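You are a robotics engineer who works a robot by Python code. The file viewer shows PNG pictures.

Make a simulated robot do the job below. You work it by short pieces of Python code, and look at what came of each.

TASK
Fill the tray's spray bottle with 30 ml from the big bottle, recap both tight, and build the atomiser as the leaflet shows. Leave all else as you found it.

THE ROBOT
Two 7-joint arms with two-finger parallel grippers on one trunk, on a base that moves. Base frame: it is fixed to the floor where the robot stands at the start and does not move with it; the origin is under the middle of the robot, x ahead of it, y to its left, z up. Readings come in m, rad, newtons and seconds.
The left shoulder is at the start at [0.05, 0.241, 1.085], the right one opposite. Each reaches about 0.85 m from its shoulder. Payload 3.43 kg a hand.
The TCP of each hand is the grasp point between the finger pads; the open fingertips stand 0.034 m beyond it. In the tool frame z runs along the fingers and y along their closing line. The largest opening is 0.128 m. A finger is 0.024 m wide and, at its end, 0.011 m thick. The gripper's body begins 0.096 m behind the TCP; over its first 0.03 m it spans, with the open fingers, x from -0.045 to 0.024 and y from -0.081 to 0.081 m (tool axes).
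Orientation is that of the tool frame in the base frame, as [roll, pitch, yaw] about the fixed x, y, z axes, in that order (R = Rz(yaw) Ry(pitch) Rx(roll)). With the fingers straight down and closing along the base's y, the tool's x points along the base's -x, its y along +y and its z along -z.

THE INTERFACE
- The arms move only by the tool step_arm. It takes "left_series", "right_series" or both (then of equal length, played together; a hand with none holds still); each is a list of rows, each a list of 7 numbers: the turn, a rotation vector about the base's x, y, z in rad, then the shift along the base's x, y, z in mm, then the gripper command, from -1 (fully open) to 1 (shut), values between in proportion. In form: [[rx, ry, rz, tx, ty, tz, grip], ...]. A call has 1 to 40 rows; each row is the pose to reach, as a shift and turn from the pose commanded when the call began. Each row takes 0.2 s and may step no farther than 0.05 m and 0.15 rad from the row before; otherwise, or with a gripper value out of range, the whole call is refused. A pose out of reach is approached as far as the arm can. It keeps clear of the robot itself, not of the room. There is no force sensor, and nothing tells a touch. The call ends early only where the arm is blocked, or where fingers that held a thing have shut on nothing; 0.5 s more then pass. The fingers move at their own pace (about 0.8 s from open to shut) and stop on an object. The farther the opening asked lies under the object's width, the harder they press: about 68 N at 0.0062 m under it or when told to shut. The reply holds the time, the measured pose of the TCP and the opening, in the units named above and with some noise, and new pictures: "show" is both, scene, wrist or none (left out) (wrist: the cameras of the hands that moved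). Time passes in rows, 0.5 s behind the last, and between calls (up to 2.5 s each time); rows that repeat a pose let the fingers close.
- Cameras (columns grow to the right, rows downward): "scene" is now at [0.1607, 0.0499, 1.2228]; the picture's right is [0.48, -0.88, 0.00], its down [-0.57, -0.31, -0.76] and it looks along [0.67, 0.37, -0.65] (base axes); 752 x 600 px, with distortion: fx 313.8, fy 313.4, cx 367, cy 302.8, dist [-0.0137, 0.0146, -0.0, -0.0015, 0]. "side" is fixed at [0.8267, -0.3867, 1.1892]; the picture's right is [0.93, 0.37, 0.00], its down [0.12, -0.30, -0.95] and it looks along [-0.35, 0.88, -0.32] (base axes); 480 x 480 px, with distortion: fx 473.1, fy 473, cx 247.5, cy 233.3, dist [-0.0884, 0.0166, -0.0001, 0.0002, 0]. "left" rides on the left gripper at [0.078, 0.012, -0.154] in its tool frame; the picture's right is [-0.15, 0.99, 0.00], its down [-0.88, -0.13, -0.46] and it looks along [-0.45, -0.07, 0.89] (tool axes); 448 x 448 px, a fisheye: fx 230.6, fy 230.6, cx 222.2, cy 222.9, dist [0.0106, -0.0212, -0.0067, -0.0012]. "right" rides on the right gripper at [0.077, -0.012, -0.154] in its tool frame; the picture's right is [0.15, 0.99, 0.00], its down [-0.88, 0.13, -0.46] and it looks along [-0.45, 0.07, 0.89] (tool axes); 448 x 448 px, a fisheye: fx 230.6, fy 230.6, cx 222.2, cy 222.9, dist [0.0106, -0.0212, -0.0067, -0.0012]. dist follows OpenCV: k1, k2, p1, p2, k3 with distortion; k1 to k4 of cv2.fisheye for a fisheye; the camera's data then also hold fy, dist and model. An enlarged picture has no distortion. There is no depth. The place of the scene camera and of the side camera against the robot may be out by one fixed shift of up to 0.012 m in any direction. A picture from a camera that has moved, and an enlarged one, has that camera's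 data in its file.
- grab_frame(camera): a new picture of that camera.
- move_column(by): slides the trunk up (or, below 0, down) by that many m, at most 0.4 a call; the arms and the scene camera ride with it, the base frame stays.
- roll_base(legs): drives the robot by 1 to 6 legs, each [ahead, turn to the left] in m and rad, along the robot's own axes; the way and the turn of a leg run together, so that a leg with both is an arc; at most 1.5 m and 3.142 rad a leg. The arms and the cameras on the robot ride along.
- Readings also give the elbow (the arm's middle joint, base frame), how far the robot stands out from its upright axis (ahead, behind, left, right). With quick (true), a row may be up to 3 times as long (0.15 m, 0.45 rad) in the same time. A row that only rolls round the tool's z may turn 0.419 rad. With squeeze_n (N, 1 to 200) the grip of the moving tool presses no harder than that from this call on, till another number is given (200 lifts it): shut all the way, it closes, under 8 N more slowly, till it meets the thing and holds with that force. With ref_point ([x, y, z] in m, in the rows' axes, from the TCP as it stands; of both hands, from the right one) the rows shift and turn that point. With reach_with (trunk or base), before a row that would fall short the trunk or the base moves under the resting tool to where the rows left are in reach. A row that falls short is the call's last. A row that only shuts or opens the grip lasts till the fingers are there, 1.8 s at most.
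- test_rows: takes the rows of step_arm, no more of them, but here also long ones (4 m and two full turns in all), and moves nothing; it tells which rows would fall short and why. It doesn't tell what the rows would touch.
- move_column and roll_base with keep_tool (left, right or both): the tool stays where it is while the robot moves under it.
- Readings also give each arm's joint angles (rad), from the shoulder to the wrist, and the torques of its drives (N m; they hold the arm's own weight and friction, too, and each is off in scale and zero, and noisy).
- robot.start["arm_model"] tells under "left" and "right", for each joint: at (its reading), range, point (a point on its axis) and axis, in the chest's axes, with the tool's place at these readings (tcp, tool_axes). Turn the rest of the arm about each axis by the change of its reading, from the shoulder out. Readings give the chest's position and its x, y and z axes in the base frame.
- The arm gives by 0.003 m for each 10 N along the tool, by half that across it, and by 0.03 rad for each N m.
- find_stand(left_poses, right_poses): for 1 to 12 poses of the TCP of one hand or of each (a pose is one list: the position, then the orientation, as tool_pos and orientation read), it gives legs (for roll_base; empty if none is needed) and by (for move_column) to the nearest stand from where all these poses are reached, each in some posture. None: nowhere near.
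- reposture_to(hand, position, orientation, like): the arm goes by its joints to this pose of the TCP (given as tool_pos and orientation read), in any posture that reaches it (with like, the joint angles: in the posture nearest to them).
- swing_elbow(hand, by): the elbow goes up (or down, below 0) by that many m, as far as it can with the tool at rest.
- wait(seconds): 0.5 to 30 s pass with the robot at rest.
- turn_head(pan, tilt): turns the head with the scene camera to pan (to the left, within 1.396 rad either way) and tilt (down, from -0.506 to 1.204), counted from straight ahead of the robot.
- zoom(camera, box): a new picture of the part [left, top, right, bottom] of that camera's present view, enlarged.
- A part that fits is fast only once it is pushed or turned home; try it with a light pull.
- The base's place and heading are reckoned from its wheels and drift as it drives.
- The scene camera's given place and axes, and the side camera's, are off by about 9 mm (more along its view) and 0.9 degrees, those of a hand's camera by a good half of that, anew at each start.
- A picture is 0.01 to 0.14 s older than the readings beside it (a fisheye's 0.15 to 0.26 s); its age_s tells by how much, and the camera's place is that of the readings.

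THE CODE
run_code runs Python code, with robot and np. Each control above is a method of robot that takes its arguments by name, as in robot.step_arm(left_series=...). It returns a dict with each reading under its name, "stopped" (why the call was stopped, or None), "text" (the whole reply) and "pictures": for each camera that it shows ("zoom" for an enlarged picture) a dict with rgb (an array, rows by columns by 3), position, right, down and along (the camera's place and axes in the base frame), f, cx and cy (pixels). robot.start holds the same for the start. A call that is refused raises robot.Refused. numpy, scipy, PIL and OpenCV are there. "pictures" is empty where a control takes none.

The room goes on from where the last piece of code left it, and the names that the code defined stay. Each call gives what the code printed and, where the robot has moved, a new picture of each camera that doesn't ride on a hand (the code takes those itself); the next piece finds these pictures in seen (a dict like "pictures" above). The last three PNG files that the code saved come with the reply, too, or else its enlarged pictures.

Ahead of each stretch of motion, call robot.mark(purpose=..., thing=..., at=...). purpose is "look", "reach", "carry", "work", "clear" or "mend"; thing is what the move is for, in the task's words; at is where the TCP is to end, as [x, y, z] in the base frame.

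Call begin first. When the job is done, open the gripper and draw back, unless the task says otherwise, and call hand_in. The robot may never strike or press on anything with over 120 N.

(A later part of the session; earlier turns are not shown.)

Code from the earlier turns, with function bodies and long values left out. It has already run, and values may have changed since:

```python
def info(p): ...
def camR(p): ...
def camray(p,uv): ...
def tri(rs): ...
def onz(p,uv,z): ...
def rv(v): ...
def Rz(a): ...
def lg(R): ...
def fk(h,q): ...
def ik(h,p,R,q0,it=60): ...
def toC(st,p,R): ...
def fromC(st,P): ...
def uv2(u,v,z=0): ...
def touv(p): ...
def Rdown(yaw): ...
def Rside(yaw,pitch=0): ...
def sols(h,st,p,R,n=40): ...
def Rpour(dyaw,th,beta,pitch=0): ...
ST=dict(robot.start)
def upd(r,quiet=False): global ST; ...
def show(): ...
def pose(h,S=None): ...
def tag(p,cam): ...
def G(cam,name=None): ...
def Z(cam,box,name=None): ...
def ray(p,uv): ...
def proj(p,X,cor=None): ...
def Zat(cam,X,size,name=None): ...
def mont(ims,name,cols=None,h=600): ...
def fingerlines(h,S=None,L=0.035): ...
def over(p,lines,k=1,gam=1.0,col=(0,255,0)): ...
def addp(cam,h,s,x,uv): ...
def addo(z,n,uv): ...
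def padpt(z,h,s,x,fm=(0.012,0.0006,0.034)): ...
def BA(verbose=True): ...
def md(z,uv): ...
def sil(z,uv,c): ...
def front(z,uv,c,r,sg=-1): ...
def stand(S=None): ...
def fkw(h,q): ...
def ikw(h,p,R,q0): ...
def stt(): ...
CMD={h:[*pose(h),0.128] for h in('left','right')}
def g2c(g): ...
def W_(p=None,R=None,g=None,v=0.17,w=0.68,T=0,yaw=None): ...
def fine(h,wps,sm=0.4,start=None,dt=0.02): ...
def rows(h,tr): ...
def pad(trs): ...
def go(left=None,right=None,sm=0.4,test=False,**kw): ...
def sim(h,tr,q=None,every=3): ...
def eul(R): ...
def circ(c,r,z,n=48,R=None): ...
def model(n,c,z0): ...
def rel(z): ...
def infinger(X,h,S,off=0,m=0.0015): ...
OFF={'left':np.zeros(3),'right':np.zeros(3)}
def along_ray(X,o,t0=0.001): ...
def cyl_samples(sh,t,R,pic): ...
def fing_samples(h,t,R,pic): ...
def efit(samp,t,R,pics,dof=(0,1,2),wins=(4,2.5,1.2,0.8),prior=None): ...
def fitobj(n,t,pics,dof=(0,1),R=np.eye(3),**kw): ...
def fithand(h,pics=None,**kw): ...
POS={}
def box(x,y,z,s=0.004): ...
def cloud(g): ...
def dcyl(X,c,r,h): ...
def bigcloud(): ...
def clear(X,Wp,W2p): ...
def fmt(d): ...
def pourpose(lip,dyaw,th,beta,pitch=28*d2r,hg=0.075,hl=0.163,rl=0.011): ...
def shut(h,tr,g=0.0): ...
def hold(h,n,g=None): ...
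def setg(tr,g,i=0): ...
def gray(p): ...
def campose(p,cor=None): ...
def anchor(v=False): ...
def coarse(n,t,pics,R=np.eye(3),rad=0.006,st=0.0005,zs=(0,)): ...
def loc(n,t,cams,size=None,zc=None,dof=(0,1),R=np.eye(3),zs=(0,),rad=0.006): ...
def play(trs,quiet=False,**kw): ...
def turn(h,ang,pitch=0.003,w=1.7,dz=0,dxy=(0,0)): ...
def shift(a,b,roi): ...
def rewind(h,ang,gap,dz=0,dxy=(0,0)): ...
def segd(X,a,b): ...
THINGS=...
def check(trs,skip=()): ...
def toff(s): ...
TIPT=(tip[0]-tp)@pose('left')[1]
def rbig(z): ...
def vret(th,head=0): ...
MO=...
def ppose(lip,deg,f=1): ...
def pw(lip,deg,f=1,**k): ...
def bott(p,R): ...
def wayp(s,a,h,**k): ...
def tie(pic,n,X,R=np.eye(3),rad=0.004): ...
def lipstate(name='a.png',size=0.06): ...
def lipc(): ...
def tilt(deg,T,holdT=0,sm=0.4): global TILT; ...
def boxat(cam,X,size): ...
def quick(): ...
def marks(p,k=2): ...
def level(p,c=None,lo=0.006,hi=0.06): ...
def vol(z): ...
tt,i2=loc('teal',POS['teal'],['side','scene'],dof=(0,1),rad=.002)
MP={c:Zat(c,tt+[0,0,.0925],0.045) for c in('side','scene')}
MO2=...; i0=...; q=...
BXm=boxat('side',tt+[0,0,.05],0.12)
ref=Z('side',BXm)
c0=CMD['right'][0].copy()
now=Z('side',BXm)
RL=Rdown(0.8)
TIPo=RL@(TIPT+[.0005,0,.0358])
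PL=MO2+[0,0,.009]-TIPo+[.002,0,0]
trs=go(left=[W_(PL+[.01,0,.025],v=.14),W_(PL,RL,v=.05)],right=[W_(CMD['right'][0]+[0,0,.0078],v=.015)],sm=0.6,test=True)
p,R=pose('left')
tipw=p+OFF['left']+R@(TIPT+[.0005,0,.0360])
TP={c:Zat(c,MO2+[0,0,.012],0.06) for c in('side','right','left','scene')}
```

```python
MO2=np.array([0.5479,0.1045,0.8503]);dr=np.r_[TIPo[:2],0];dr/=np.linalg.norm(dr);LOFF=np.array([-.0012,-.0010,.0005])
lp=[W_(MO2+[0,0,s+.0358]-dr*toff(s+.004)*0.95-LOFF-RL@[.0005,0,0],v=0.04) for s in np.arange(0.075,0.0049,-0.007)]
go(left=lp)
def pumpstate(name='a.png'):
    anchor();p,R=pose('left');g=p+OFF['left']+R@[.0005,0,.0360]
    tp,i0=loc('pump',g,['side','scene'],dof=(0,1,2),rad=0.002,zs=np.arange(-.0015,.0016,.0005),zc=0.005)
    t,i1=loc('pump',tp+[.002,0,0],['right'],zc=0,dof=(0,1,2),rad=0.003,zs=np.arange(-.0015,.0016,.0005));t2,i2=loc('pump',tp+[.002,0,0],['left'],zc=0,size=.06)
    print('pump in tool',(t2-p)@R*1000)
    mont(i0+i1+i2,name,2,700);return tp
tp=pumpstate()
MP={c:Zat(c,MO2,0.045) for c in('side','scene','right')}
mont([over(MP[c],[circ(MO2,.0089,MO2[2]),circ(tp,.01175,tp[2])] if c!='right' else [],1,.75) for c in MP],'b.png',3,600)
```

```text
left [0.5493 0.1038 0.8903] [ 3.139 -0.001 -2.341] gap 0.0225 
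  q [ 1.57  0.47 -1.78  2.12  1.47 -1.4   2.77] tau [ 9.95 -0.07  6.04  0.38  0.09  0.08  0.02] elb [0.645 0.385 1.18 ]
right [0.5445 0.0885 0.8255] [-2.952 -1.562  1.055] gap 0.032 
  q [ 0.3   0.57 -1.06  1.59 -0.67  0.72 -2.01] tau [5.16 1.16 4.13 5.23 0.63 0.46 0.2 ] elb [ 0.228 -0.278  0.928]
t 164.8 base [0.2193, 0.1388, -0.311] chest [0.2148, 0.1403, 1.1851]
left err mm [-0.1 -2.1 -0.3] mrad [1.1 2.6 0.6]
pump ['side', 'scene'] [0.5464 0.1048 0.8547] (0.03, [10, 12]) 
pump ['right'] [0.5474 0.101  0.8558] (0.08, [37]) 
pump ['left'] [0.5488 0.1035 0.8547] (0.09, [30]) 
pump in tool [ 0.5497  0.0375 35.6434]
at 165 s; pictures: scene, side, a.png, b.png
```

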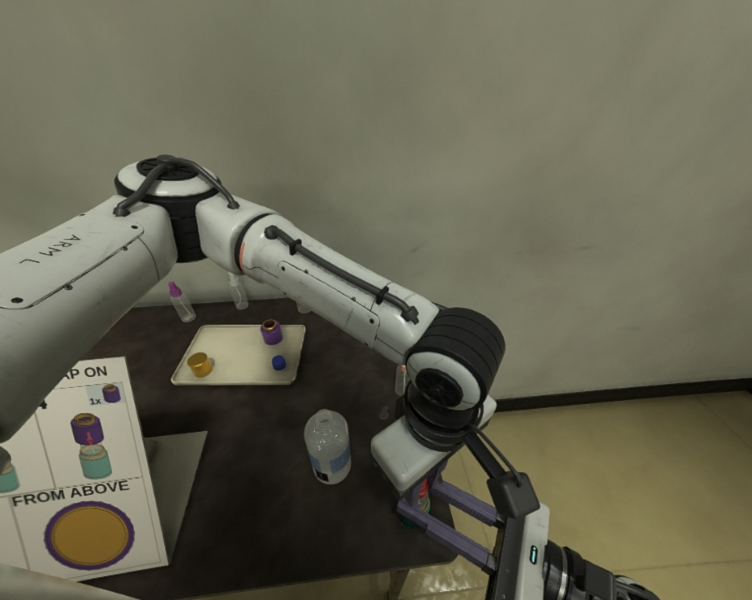

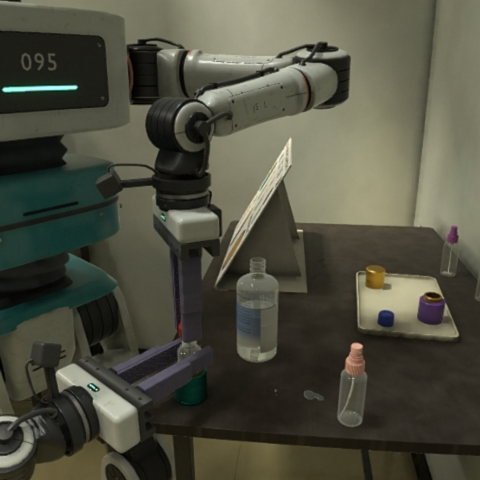

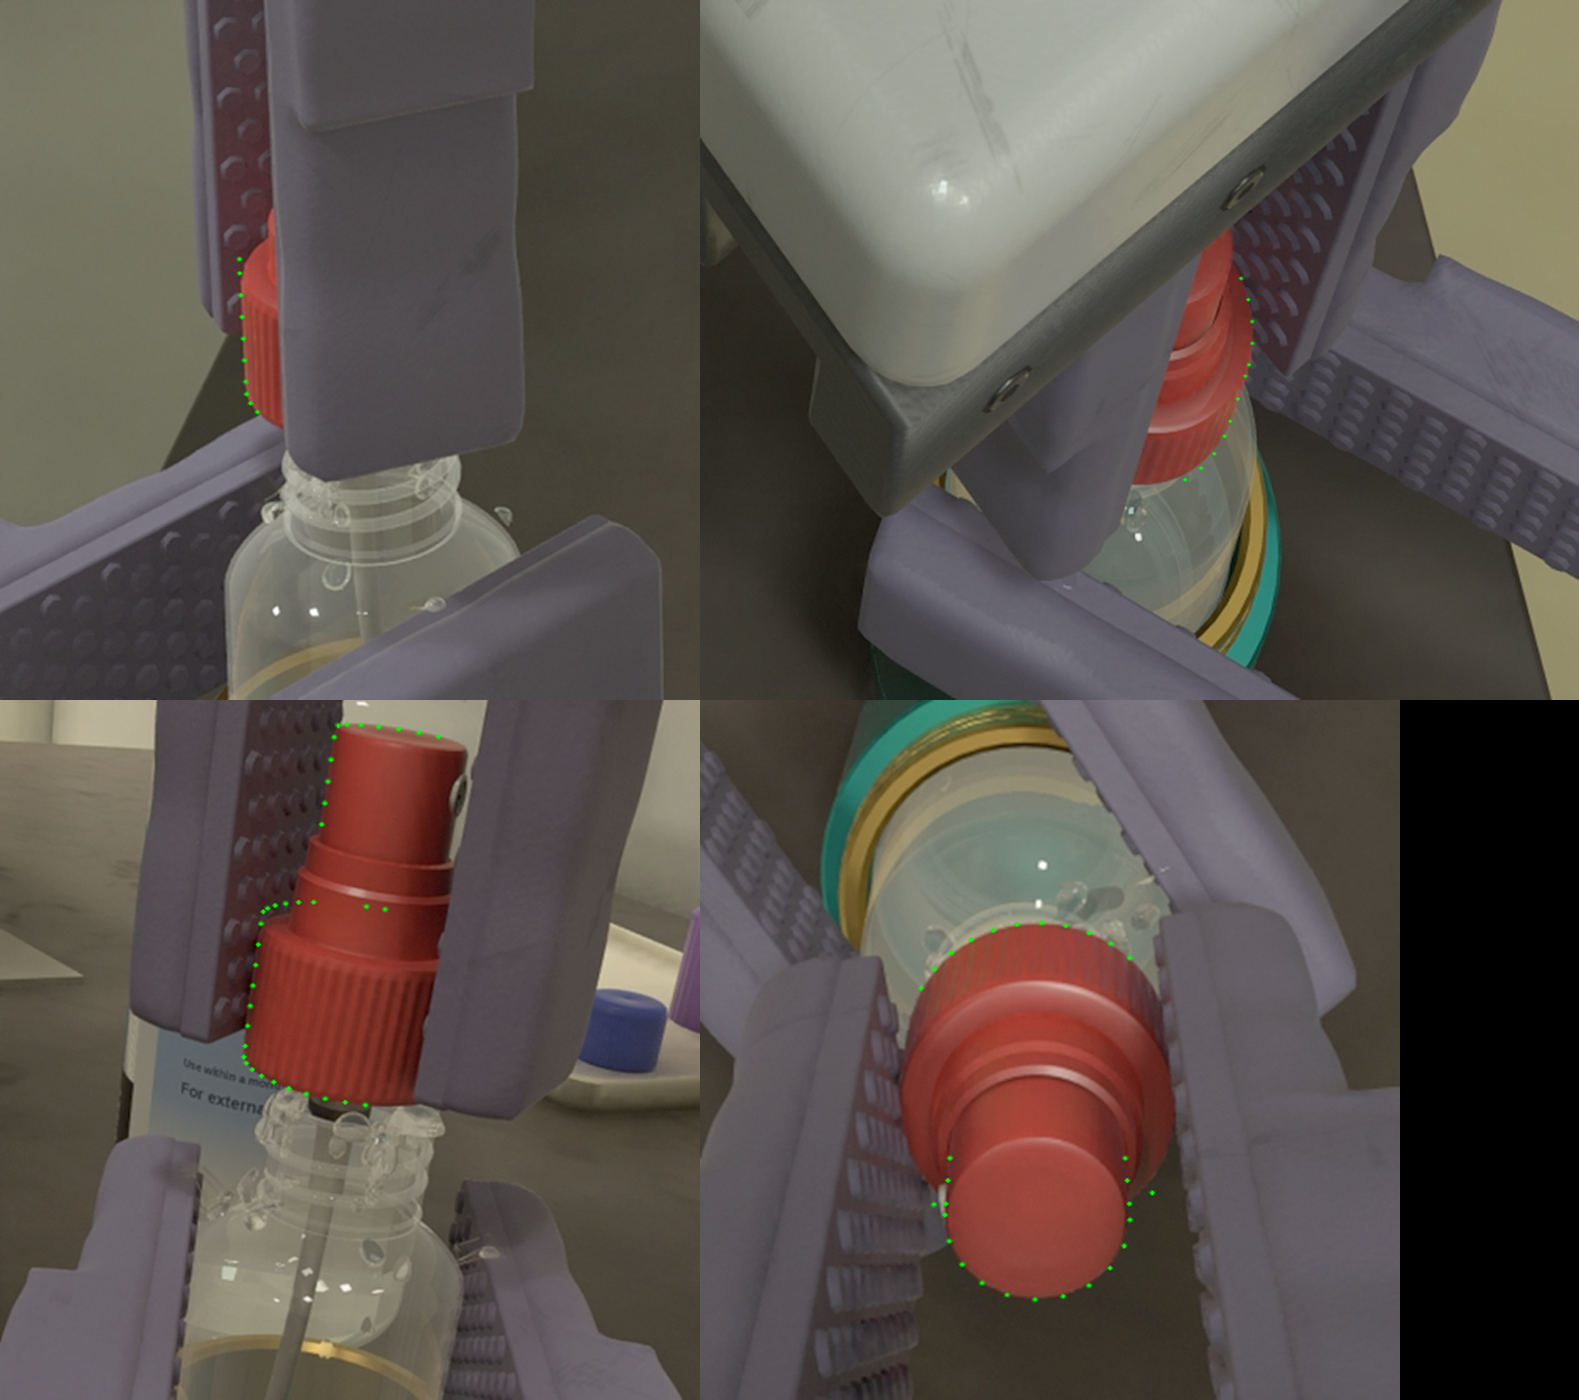

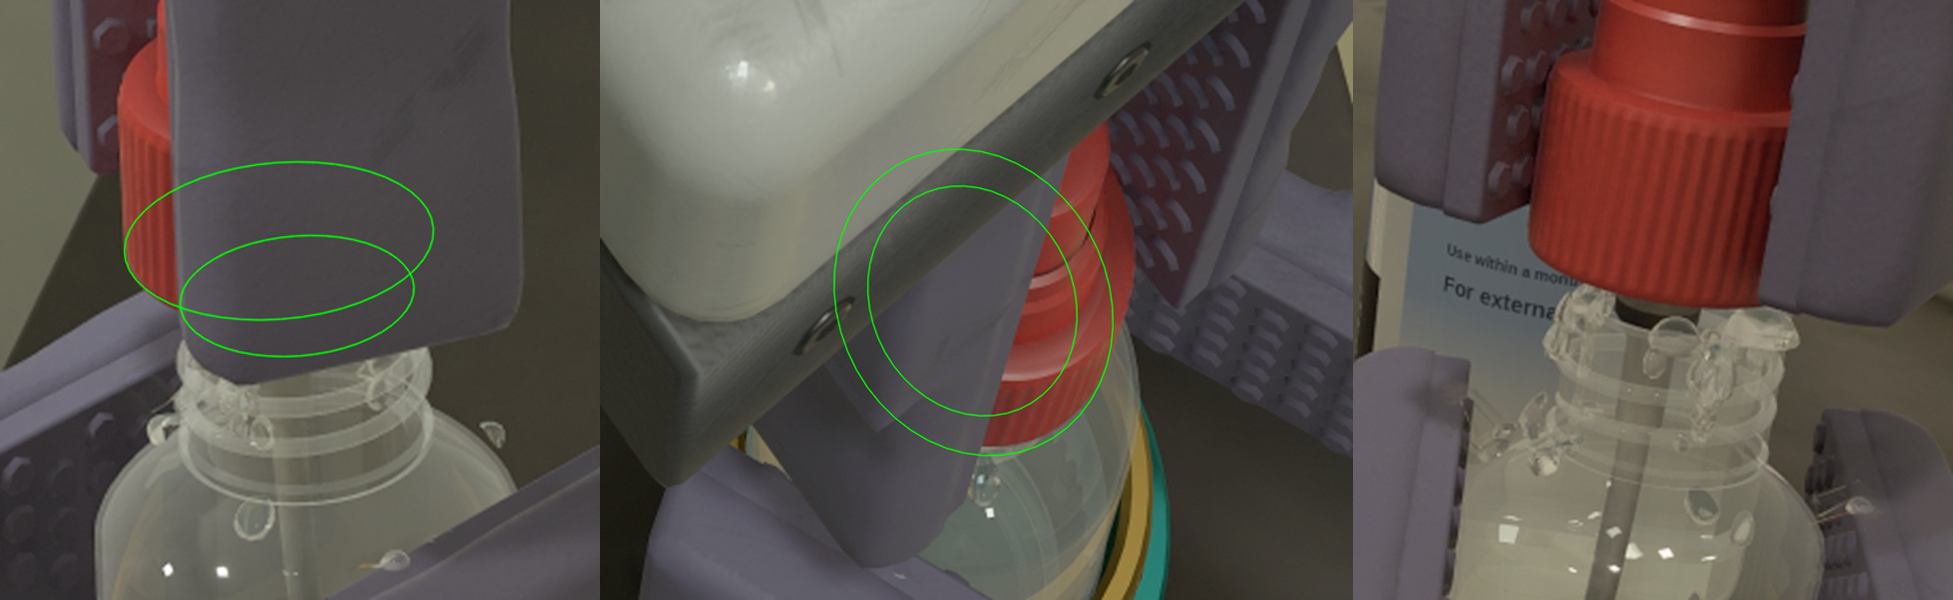

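```python
c0=CMD['left'][0].copy()
go(left=[W_(c0+[.0015,-.0005,-.002],v=.008),W_(c0+[.0015,-.0005,-.0125],v=.012)],sm=0.2)
tp=pumpstate()
```

```text
left [0.5513 0.1053 0.8791] [ 3.14  -0.002 -2.34 ] gap 0.0225 
  q [ 1.55  0.47 -1.79  2.11  1.44 -1.38  2.76] tau [ 9.46 -0.98  5.39 -0.25  0.04  0.03  0.07] elb [0.645 0.383 1.174]
right [0.5446 0.0886 0.8253] [-2.62  -1.563  0.725] gap 0.032 
  q [ 0.3   0.57 -1.06  1.59 -0.66  0.72 -2.01] tau [5.16 0.16 4.05 5.37 0.69 0.65 0.01] elb [ 0.222 -0.277  0.931]
t 166.5 base [0.2193, 0.1388, -0.311] chest [0.2148, 0.1404, 1.1851]
left err mm [ 0.4 -0.1  1. ] mrad [-0.3  2.5  1.6]
pump ['side', 'scene'] [0.549  0.1043 0.8426] (0.08, [12, 15]) 
pump ['right'] [0.5494 0.1014 0.8441] (0.03, [38]) 
pump ['left'] [0.5511 0.1052 0.8426] (0.04, [31]) 
pump in tool [ 0.1893  0.0324 36.4631]
at 167 s; pictures: scene, side, a.png
```

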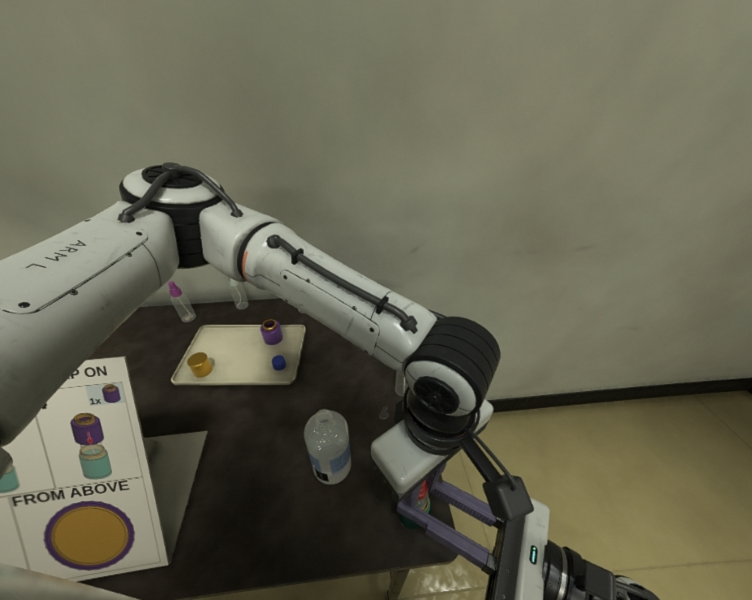

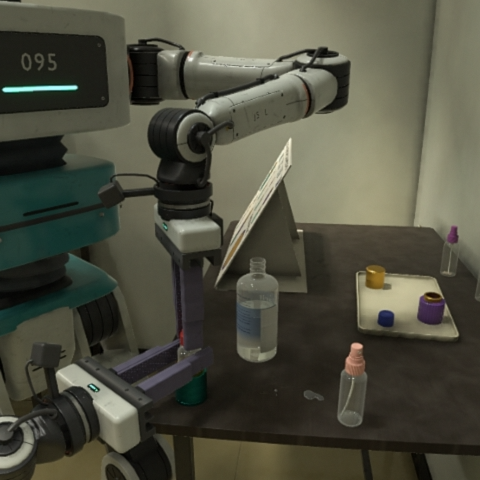

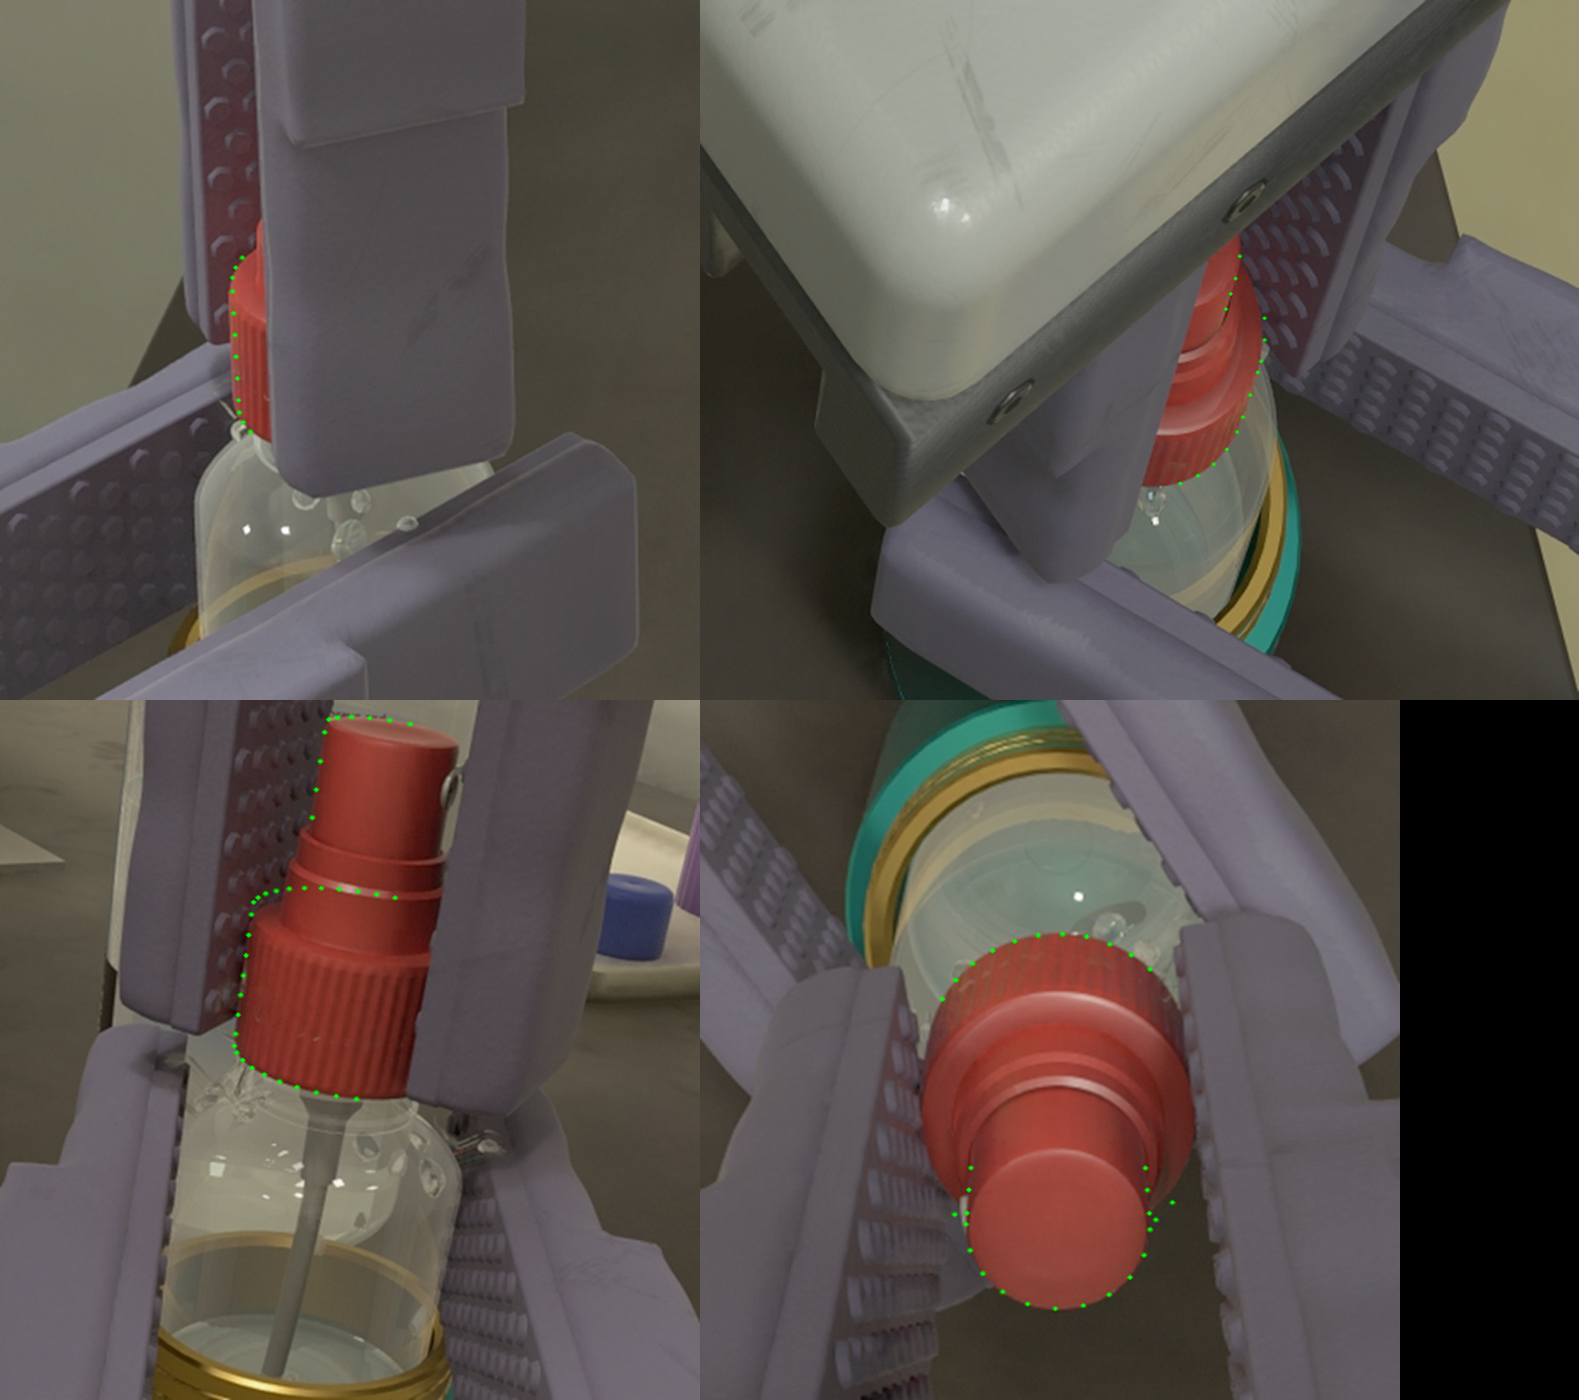

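```python
robot.mark(purpose='work',thing="pump: screw tight on the spray bottle",at=(CMD['left'][0]-[0,0,.003]).tolist())
c0=CMD['left'][0].copy()
play({'left':fine('left',[W_(c0+[-.0005,0,-.0013],yaw=-0.5,w=0.7),W_(c0+[-.0005,0,-.0036],yaw=-5.0,w=1.6)])});ANG=5.5
tp=pumpstate()
```

```text
left [0.5488 0.1049 0.8762] [-3.139  0.003 -1.564] gap 0.0225 
  q [ 1.7   0.42 -1.95  2.1   1.51 -1.23 -2.72] tau [ 9.33 -1.42  4.76 -0.73 -0.23  0.53  0.06] elb [0.645 0.369 1.212]
right [0.5444 0.0883 0.8253] [-3.109 -1.56   1.213] gap 0.032 
  q [ 0.3   0.58 -1.06  1.6  -0.67  0.71 -2.  ] tau [ 5.36 -0.34  3.9   6.09  0.71  0.85  0.1 ] elb [ 0.226 -0.282  0.929]
t 171.9 base [0.2193, 0.1388, -0.311] chest [0.2147, 0.1401, 1.1829]
left err mm [-1.6 -0.5  1.7] mrad [ 3.  -2.6 -5.6]
pump ['side', 'scene'] [0.5509 0.0998 0.8431] (0.07, [31]) 
pump ['right'] [0.549  0.1019 0.841 ] (0.06, [34]) 
pump ['left'] [0.5486 0.1037 0.8431] (0.1, [30]) 
pump in tool [ 1.2915  0.3427 33.077 ]
at 172 s; pictures: scene, side, a.png
```

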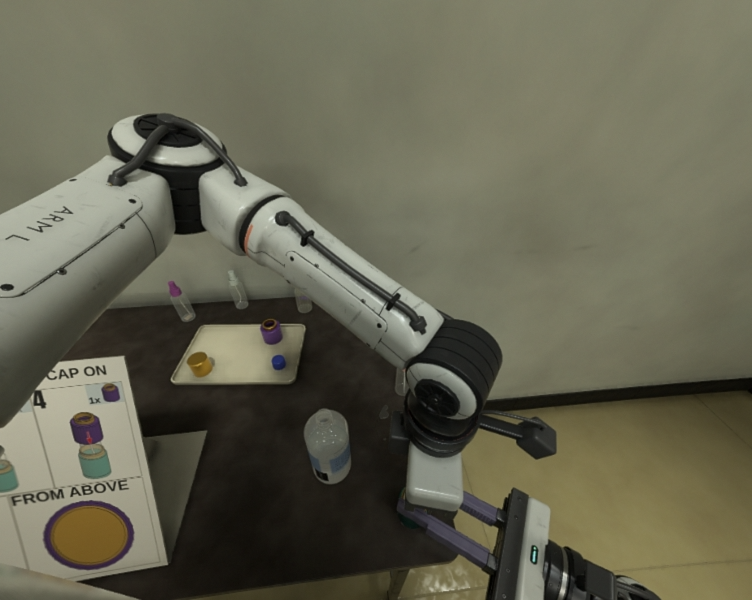

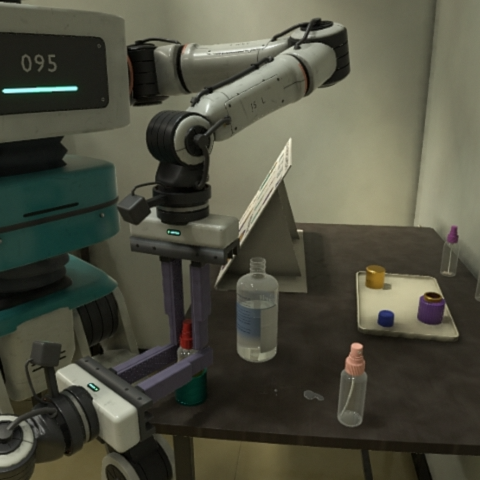

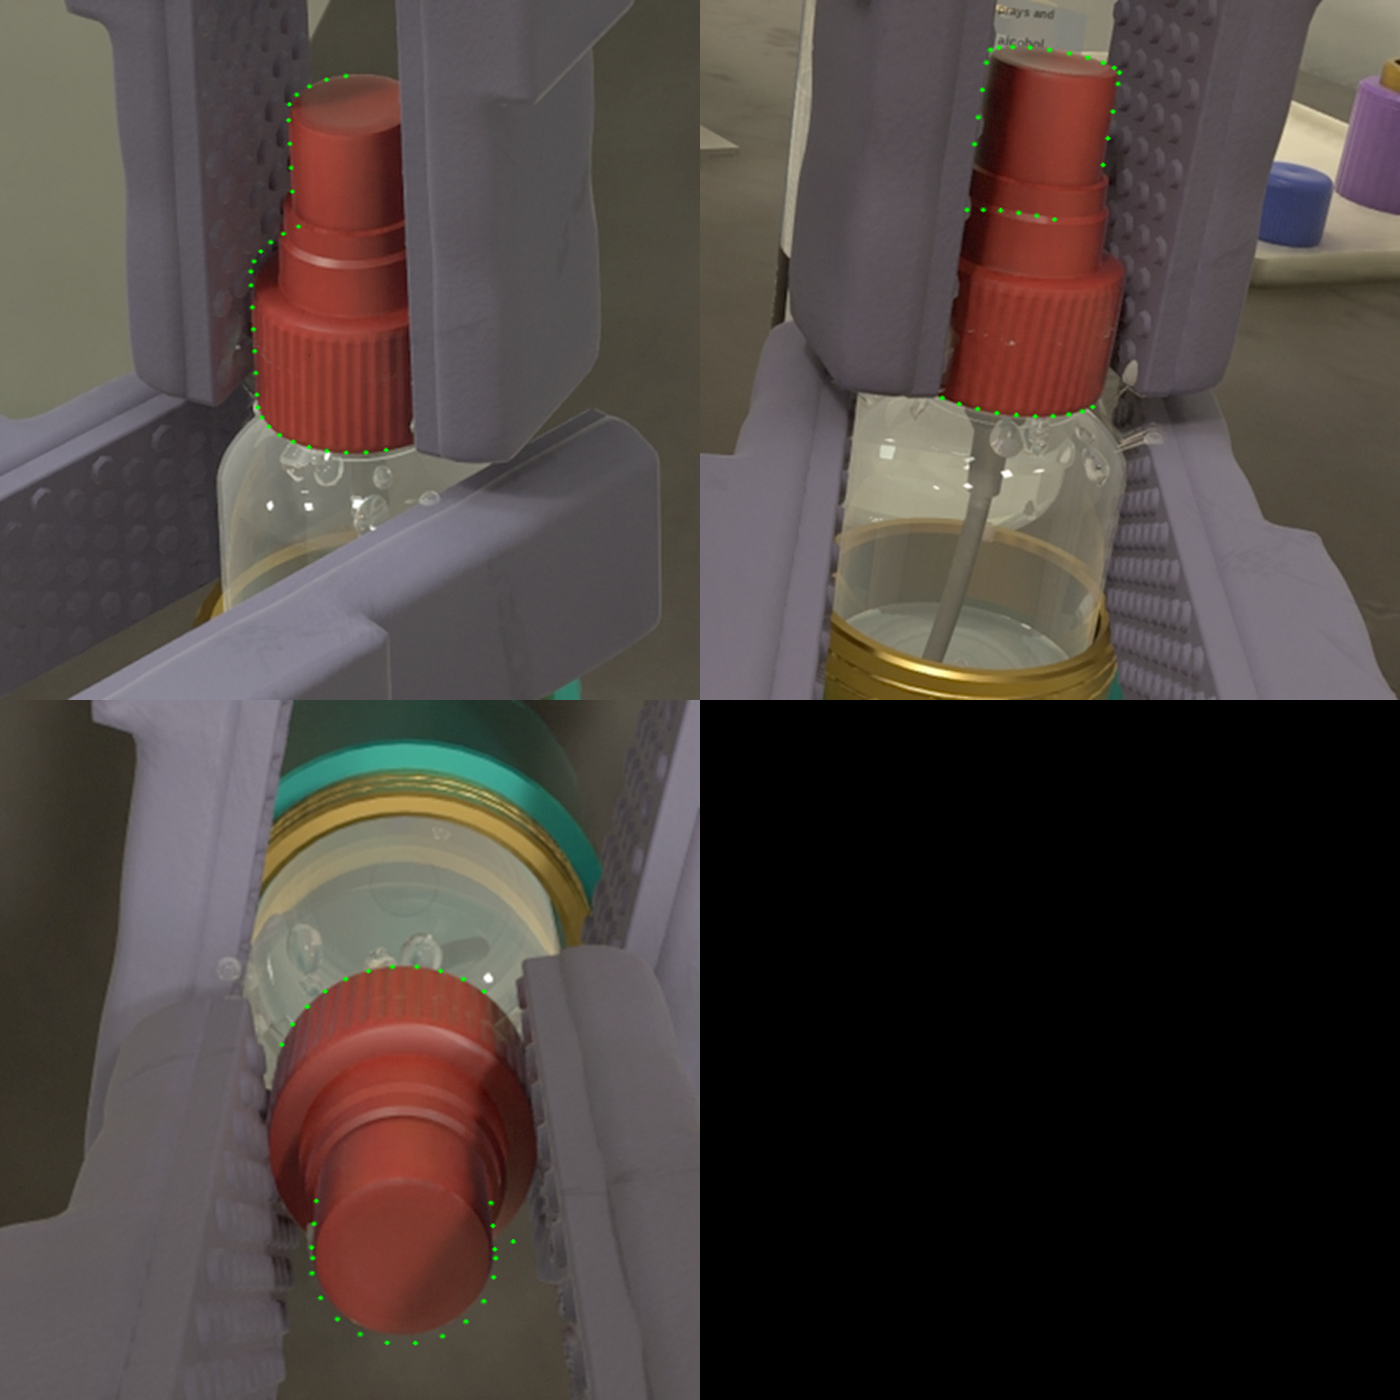

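```python
play({'left':rewind('left',4.7,0.036,+0.002,(-.0005,-.0005))},squeeze_n=35)
NK=np.array([0.549,0.103,0.845]);PR=[Zat('right',NK,0.06)];PLs=[Zat('left',NK+[0,0,.005],0.06)]
def tighten(steps,thr=0.3,w=1.0,n=2):
    global ANG
    hit=0
    for a in steps:
        play({'left':turn('left',-(a if not hit else 0.2),w=w if not hit else 0.5,pitch=0.003 if not hit else 0)},quiet=True);ANG+=a if not hit else 0.2
        p,R=pose('left');tq=ST['left_joint torques'][6]
        print(round(ANG,2),'tau7',tq,'yaw err',(lg(R@CMD['left'][1].T)[2]*1000).round(1),'err',((p-CMD['left'][0])*1000).round(1),'gap',ST['left_finger_gap'],ST['right_finger_gap'],'j7',ST['left_joint angles'][6],'R tau',ST['right_joint torques'][4:])
        PR.append(Zat('right',NK,SZ));PLs.append(Zat('left',NK+[0,0,.005],SZ))
        if abs(tq-0.06)>thr: hit+=1
        if hit>=n: break
SZ=0.06
tighten([0.8,0.6,0.6,0.6,0.6,0.6,0.6],n=1)
mont(PR[-4:]+PLs[-4:],'a.png',len(PR[-4:]),480)
```

```text
left [0.551  0.104  0.8761] [ 3.139  0.001 -3.141] gap 0.0225 
  q [ 1.57  0.46 -1.82  2.1   1.44 -1.36  1.97] tau [10.53 -0.6   5.75 -0.02  0.09  0.18  0.07] elb [0.644 0.383 1.178]
right [0.5445 0.0886 0.8254] [-3.137 -1.556  1.242] gap 0.032 
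  q [ 0.31  0.58 -1.06  1.6  -0.67  0.71 -2.  ] tau [5.49 0.5  3.82 5.81 0.66 0.58 0.15] elb [ 0.226 -0.282  0.929]
t 177.0 base [0.2193, 0.1388, -0.311] chest [0.2149, 0.1402, 1.1834]
left err mm [ 1.1 -0.9 -0.4] mrad [ 2.6 -1.   0.6]
6.3 tau7 0.04 yaw err -1.6 err [ 1.2 -1.1 -0.4] gap 0.0225 0.032 j7 1.173 R tau [0.63, 0.71, 0.09]
6.9 tau7 0.05 yaw err 0.4 err [-0.   0.2  0.1] gap 0.0225 0.032 j7 0.578 R tau [0.62, 0.63, 0.08]
7.5 tau7 0.03 yaw err 0.4 err [-0.   0.2  0.1] gap 0.0225 0.032 j7 -0.023 R tau [0.54, 0.5, 0.19]
8.1 tau7 0.07 yaw err 0.4 err [ 1.3  0.3 -0.7] gap 0.0225 0.032 j7 -0.621 R tau [0.56, 0.45, 0.18]
8.7 tau7 0.02 yaw err 0.4 err [ 1.1  0.1 -0.7] gap 0.0225 0.032 j7 -1.218 R tau [0.85, 0.49, 0.23]
9.3 tau7 -0.28 yaw err 11.4 err [ 2.3 -0.4 -0.1] gap 0.0225 0.032 j7 -1.813 R tau [0.71, 0.6, 0.14]
at 185 s; pictures: scene, side, a.png
```

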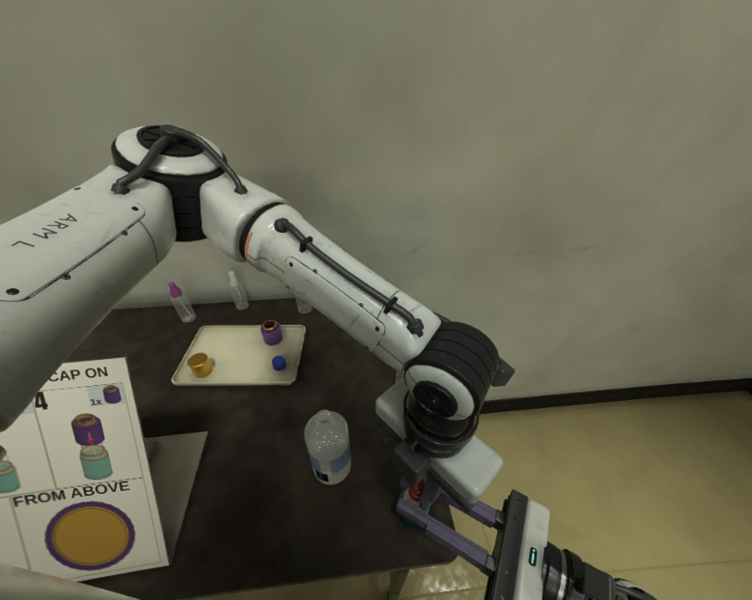

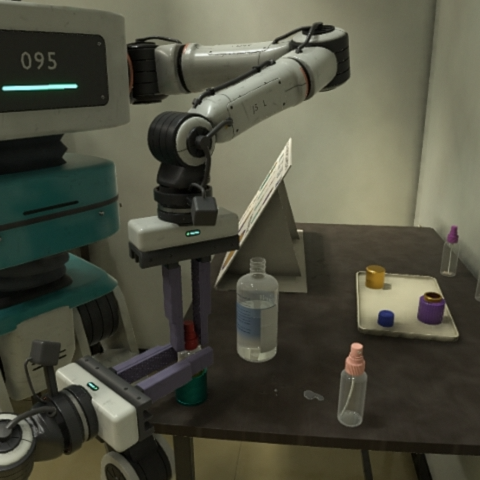

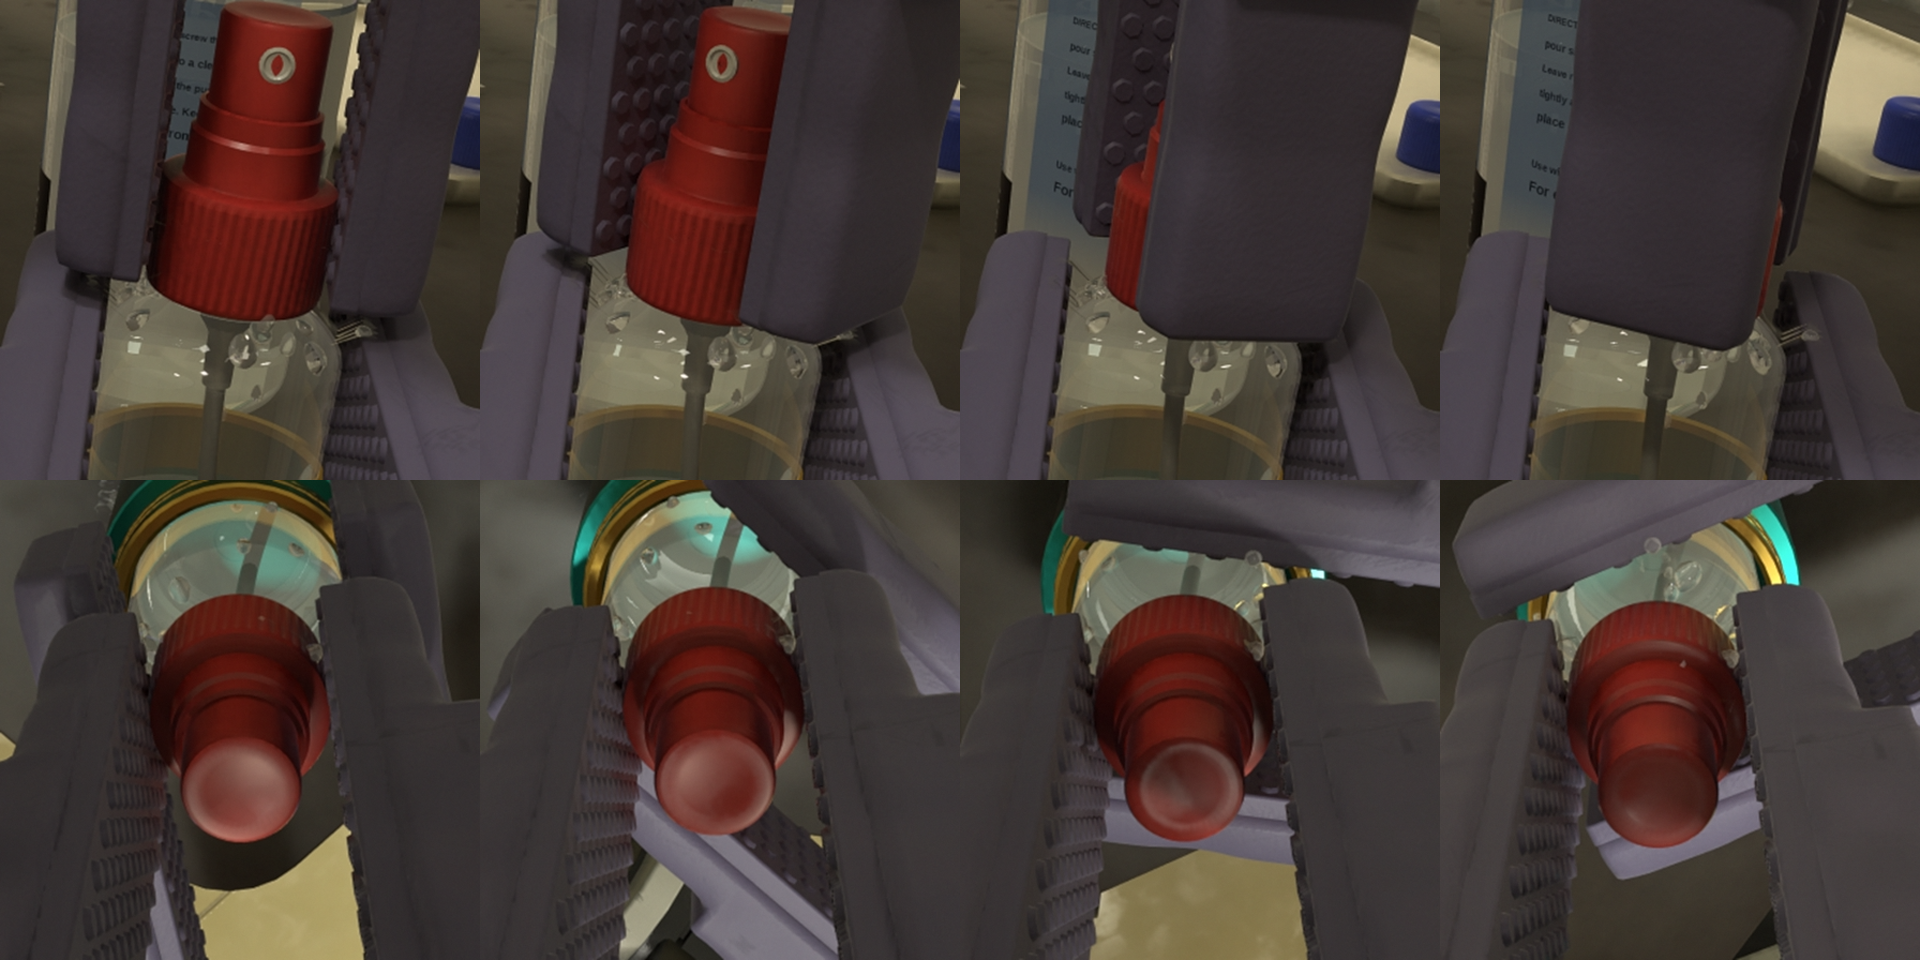

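```python
def snug(a,**kw):
    global ANG
    play({'left':turn('left',-a,w=0.4,pitch=0.001)},quiet=True,**kw);ANG+=a
    p,R=pose('left');tq=ST['left_joint torques'][6]
    print(round(ANG,2),'tau7',tq,'yaw err',(lg(R@CMD['left'][1].T)[2]*1000).round(1),'err',((p-CMD['left'][0])*1000).round(1),'gap',ST['left_finger_gap'],ST['right_finger_gap'],'j7',ST['left_joint angles'][6],'R tau',ST['right_joint torques'][4:])
    PR.append(Zat('right',NK,SZ));PLs.append(Zat('left',NK+[0,0,.005],SZ));return tq
t1=snug(0.15)
if abs(t1-.06)<0.7: snug(0.15)
mont([over(x,[],1,.7) for x in PR[-3:]+PLs[-3:]],'a.png',3,600)
```

```text
9.45 tau7 -0.34 yaw err 12.4 err [ 2.2 -0.8 -0.1] gap 0.0225 0.0316 j7 -1.96 R tau [0.55, 0.63, 0.2]
9.6 tau7 -0.35 yaw err 14.4 err [-0.4  0.5 -0.5] gap 0.0223 0.0316 j7 -2.105 R tau [0.35, 0.91, 0.13]
at 187 s; pictures: scene, side, a.png
```

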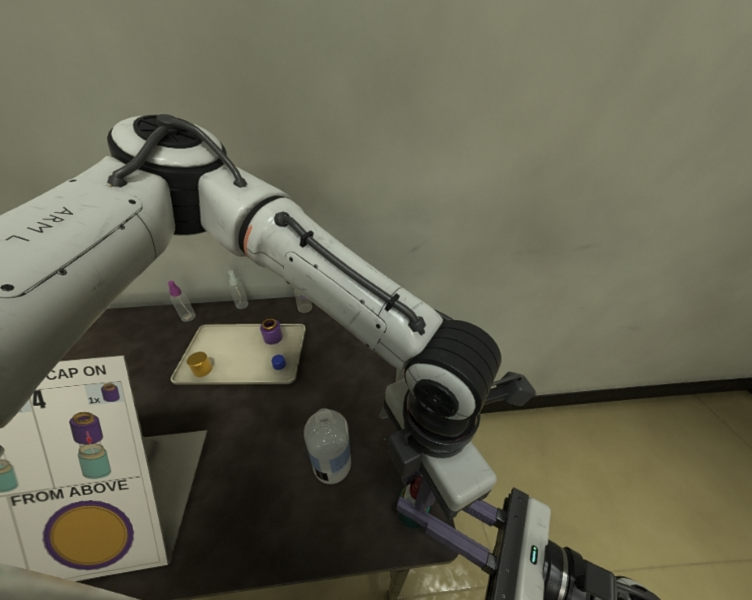

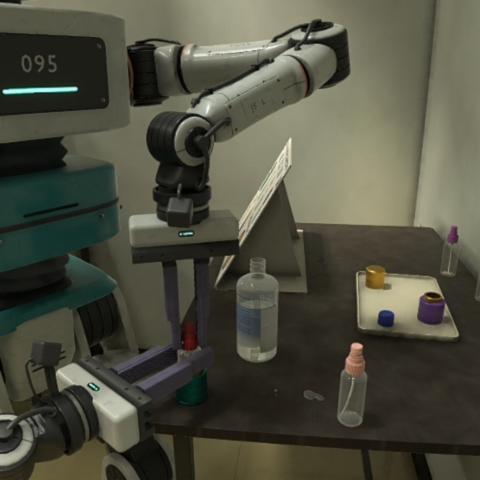

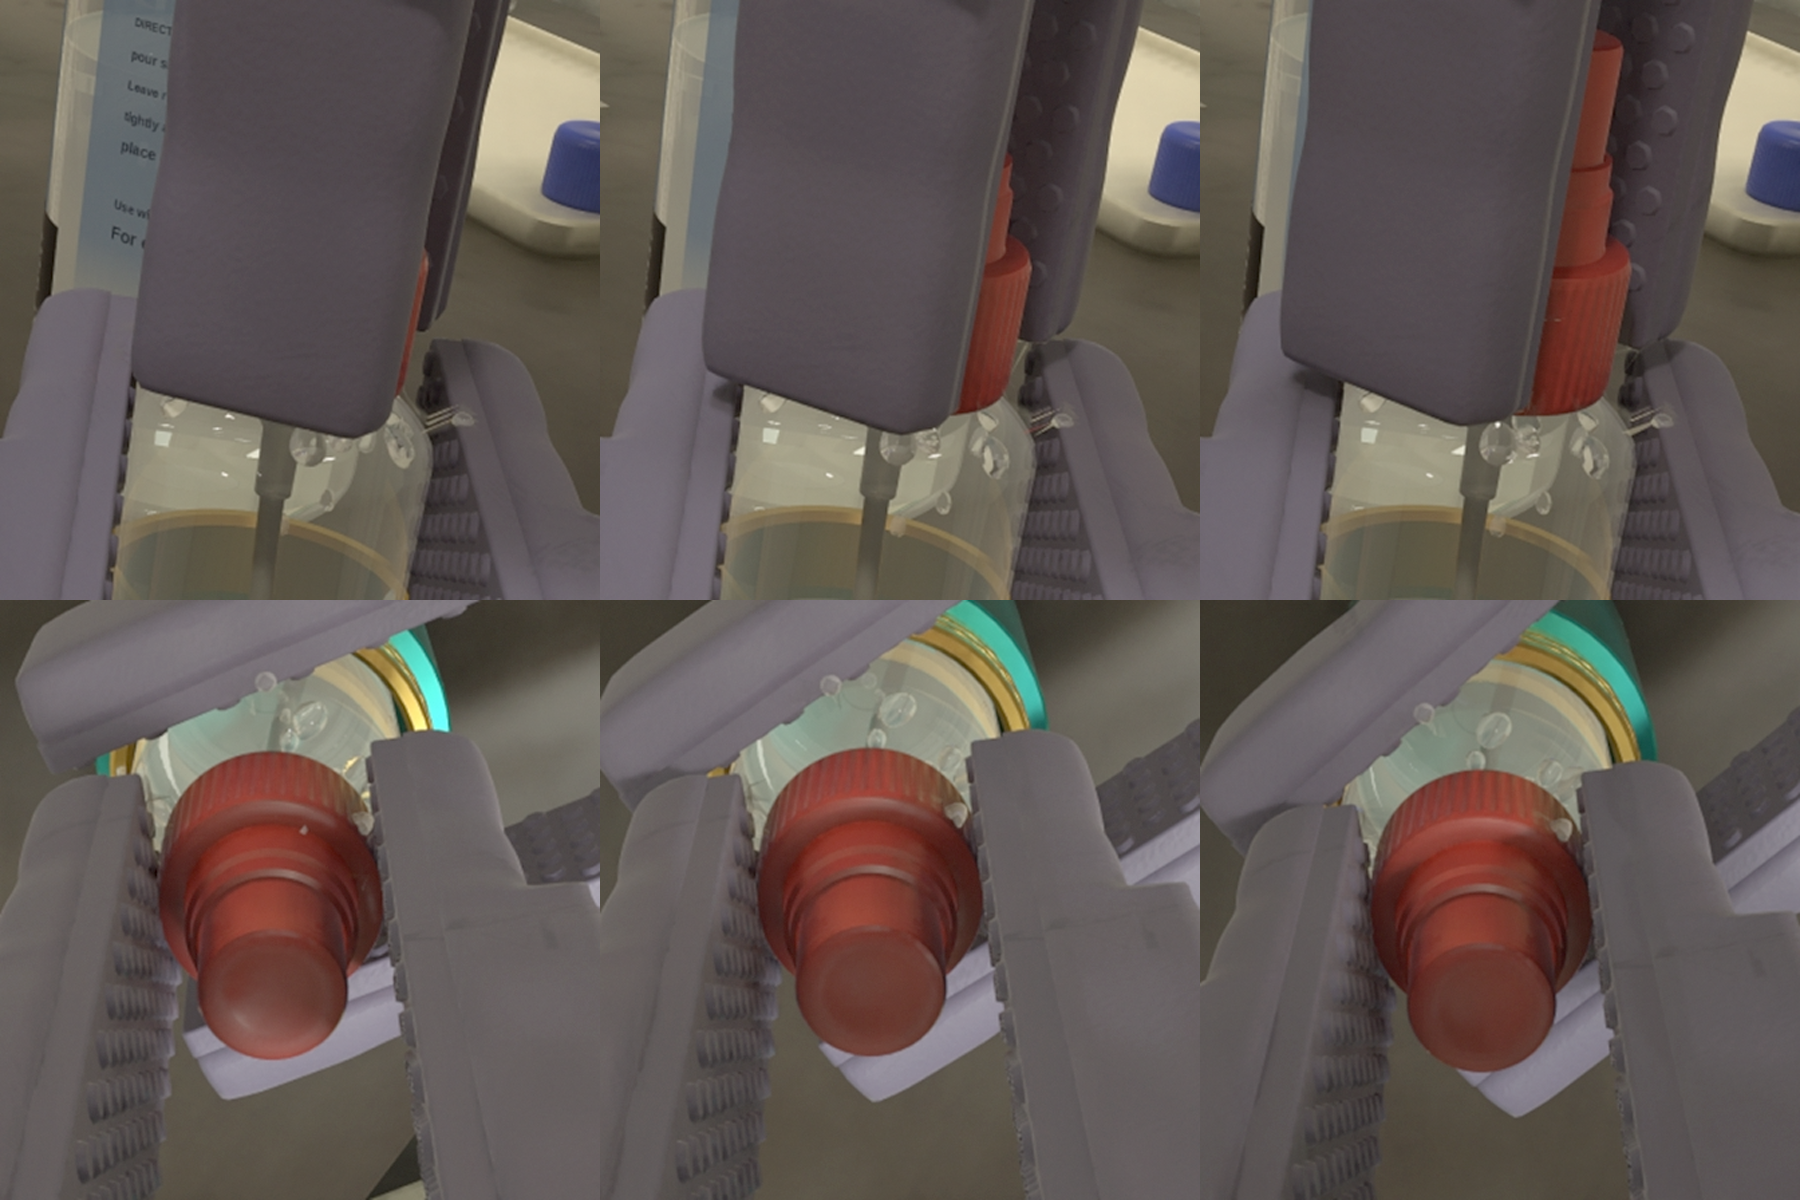

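```python
def snug(a,**kw):
    global ANG
    trs={'left':(hold('left',3) if kw else [])+turn('left',-a,w=0.4,pitch=0.001)}
    if kw: trs['right']=hold('right',1)
    play(trs,quiet=True,**kw);ANG+=a
    p,R=pose('left');tq=ST['left_joint torques'][6]
    print(round(ANG,2),'tau7',tq,'yaw err',(lg(R@CMD['left'][1].T)[2]*1000).round(1),'err',((p-CMD['left'][0])*1000).round(1),'gap',ST['left_finger_gap'],ST['right_finger_gap'],'j7',ST['left_joint angles'][6],'R tau',ST['right_joint torques'][4:])
    PR.append(Zat('right',NK,SZ));PLs.append(Zat('left',NK+[0,0,.005],SZ));PS.append(Zat('side',NK,SZ));return tq
PS=[Zat('side',NK,SZ)]
snug(0.2,squeeze_n=55)
mont([over(x,[],1,.7) for x in [PR[-2],PLs[-2],PS[-2],PR[-1],PLs[-1],PS[-1]]],'a.png',3,660)
```

```text
9.8 tau7 -0.58 yaw err 21.4 err [ 0.3 -1.3  1.3] gap 0.0222 0.0314 j7 -2.295 R tau [0.22, 1.03, 0.2]
at 189 s; pictures: scene, side, a.png
```

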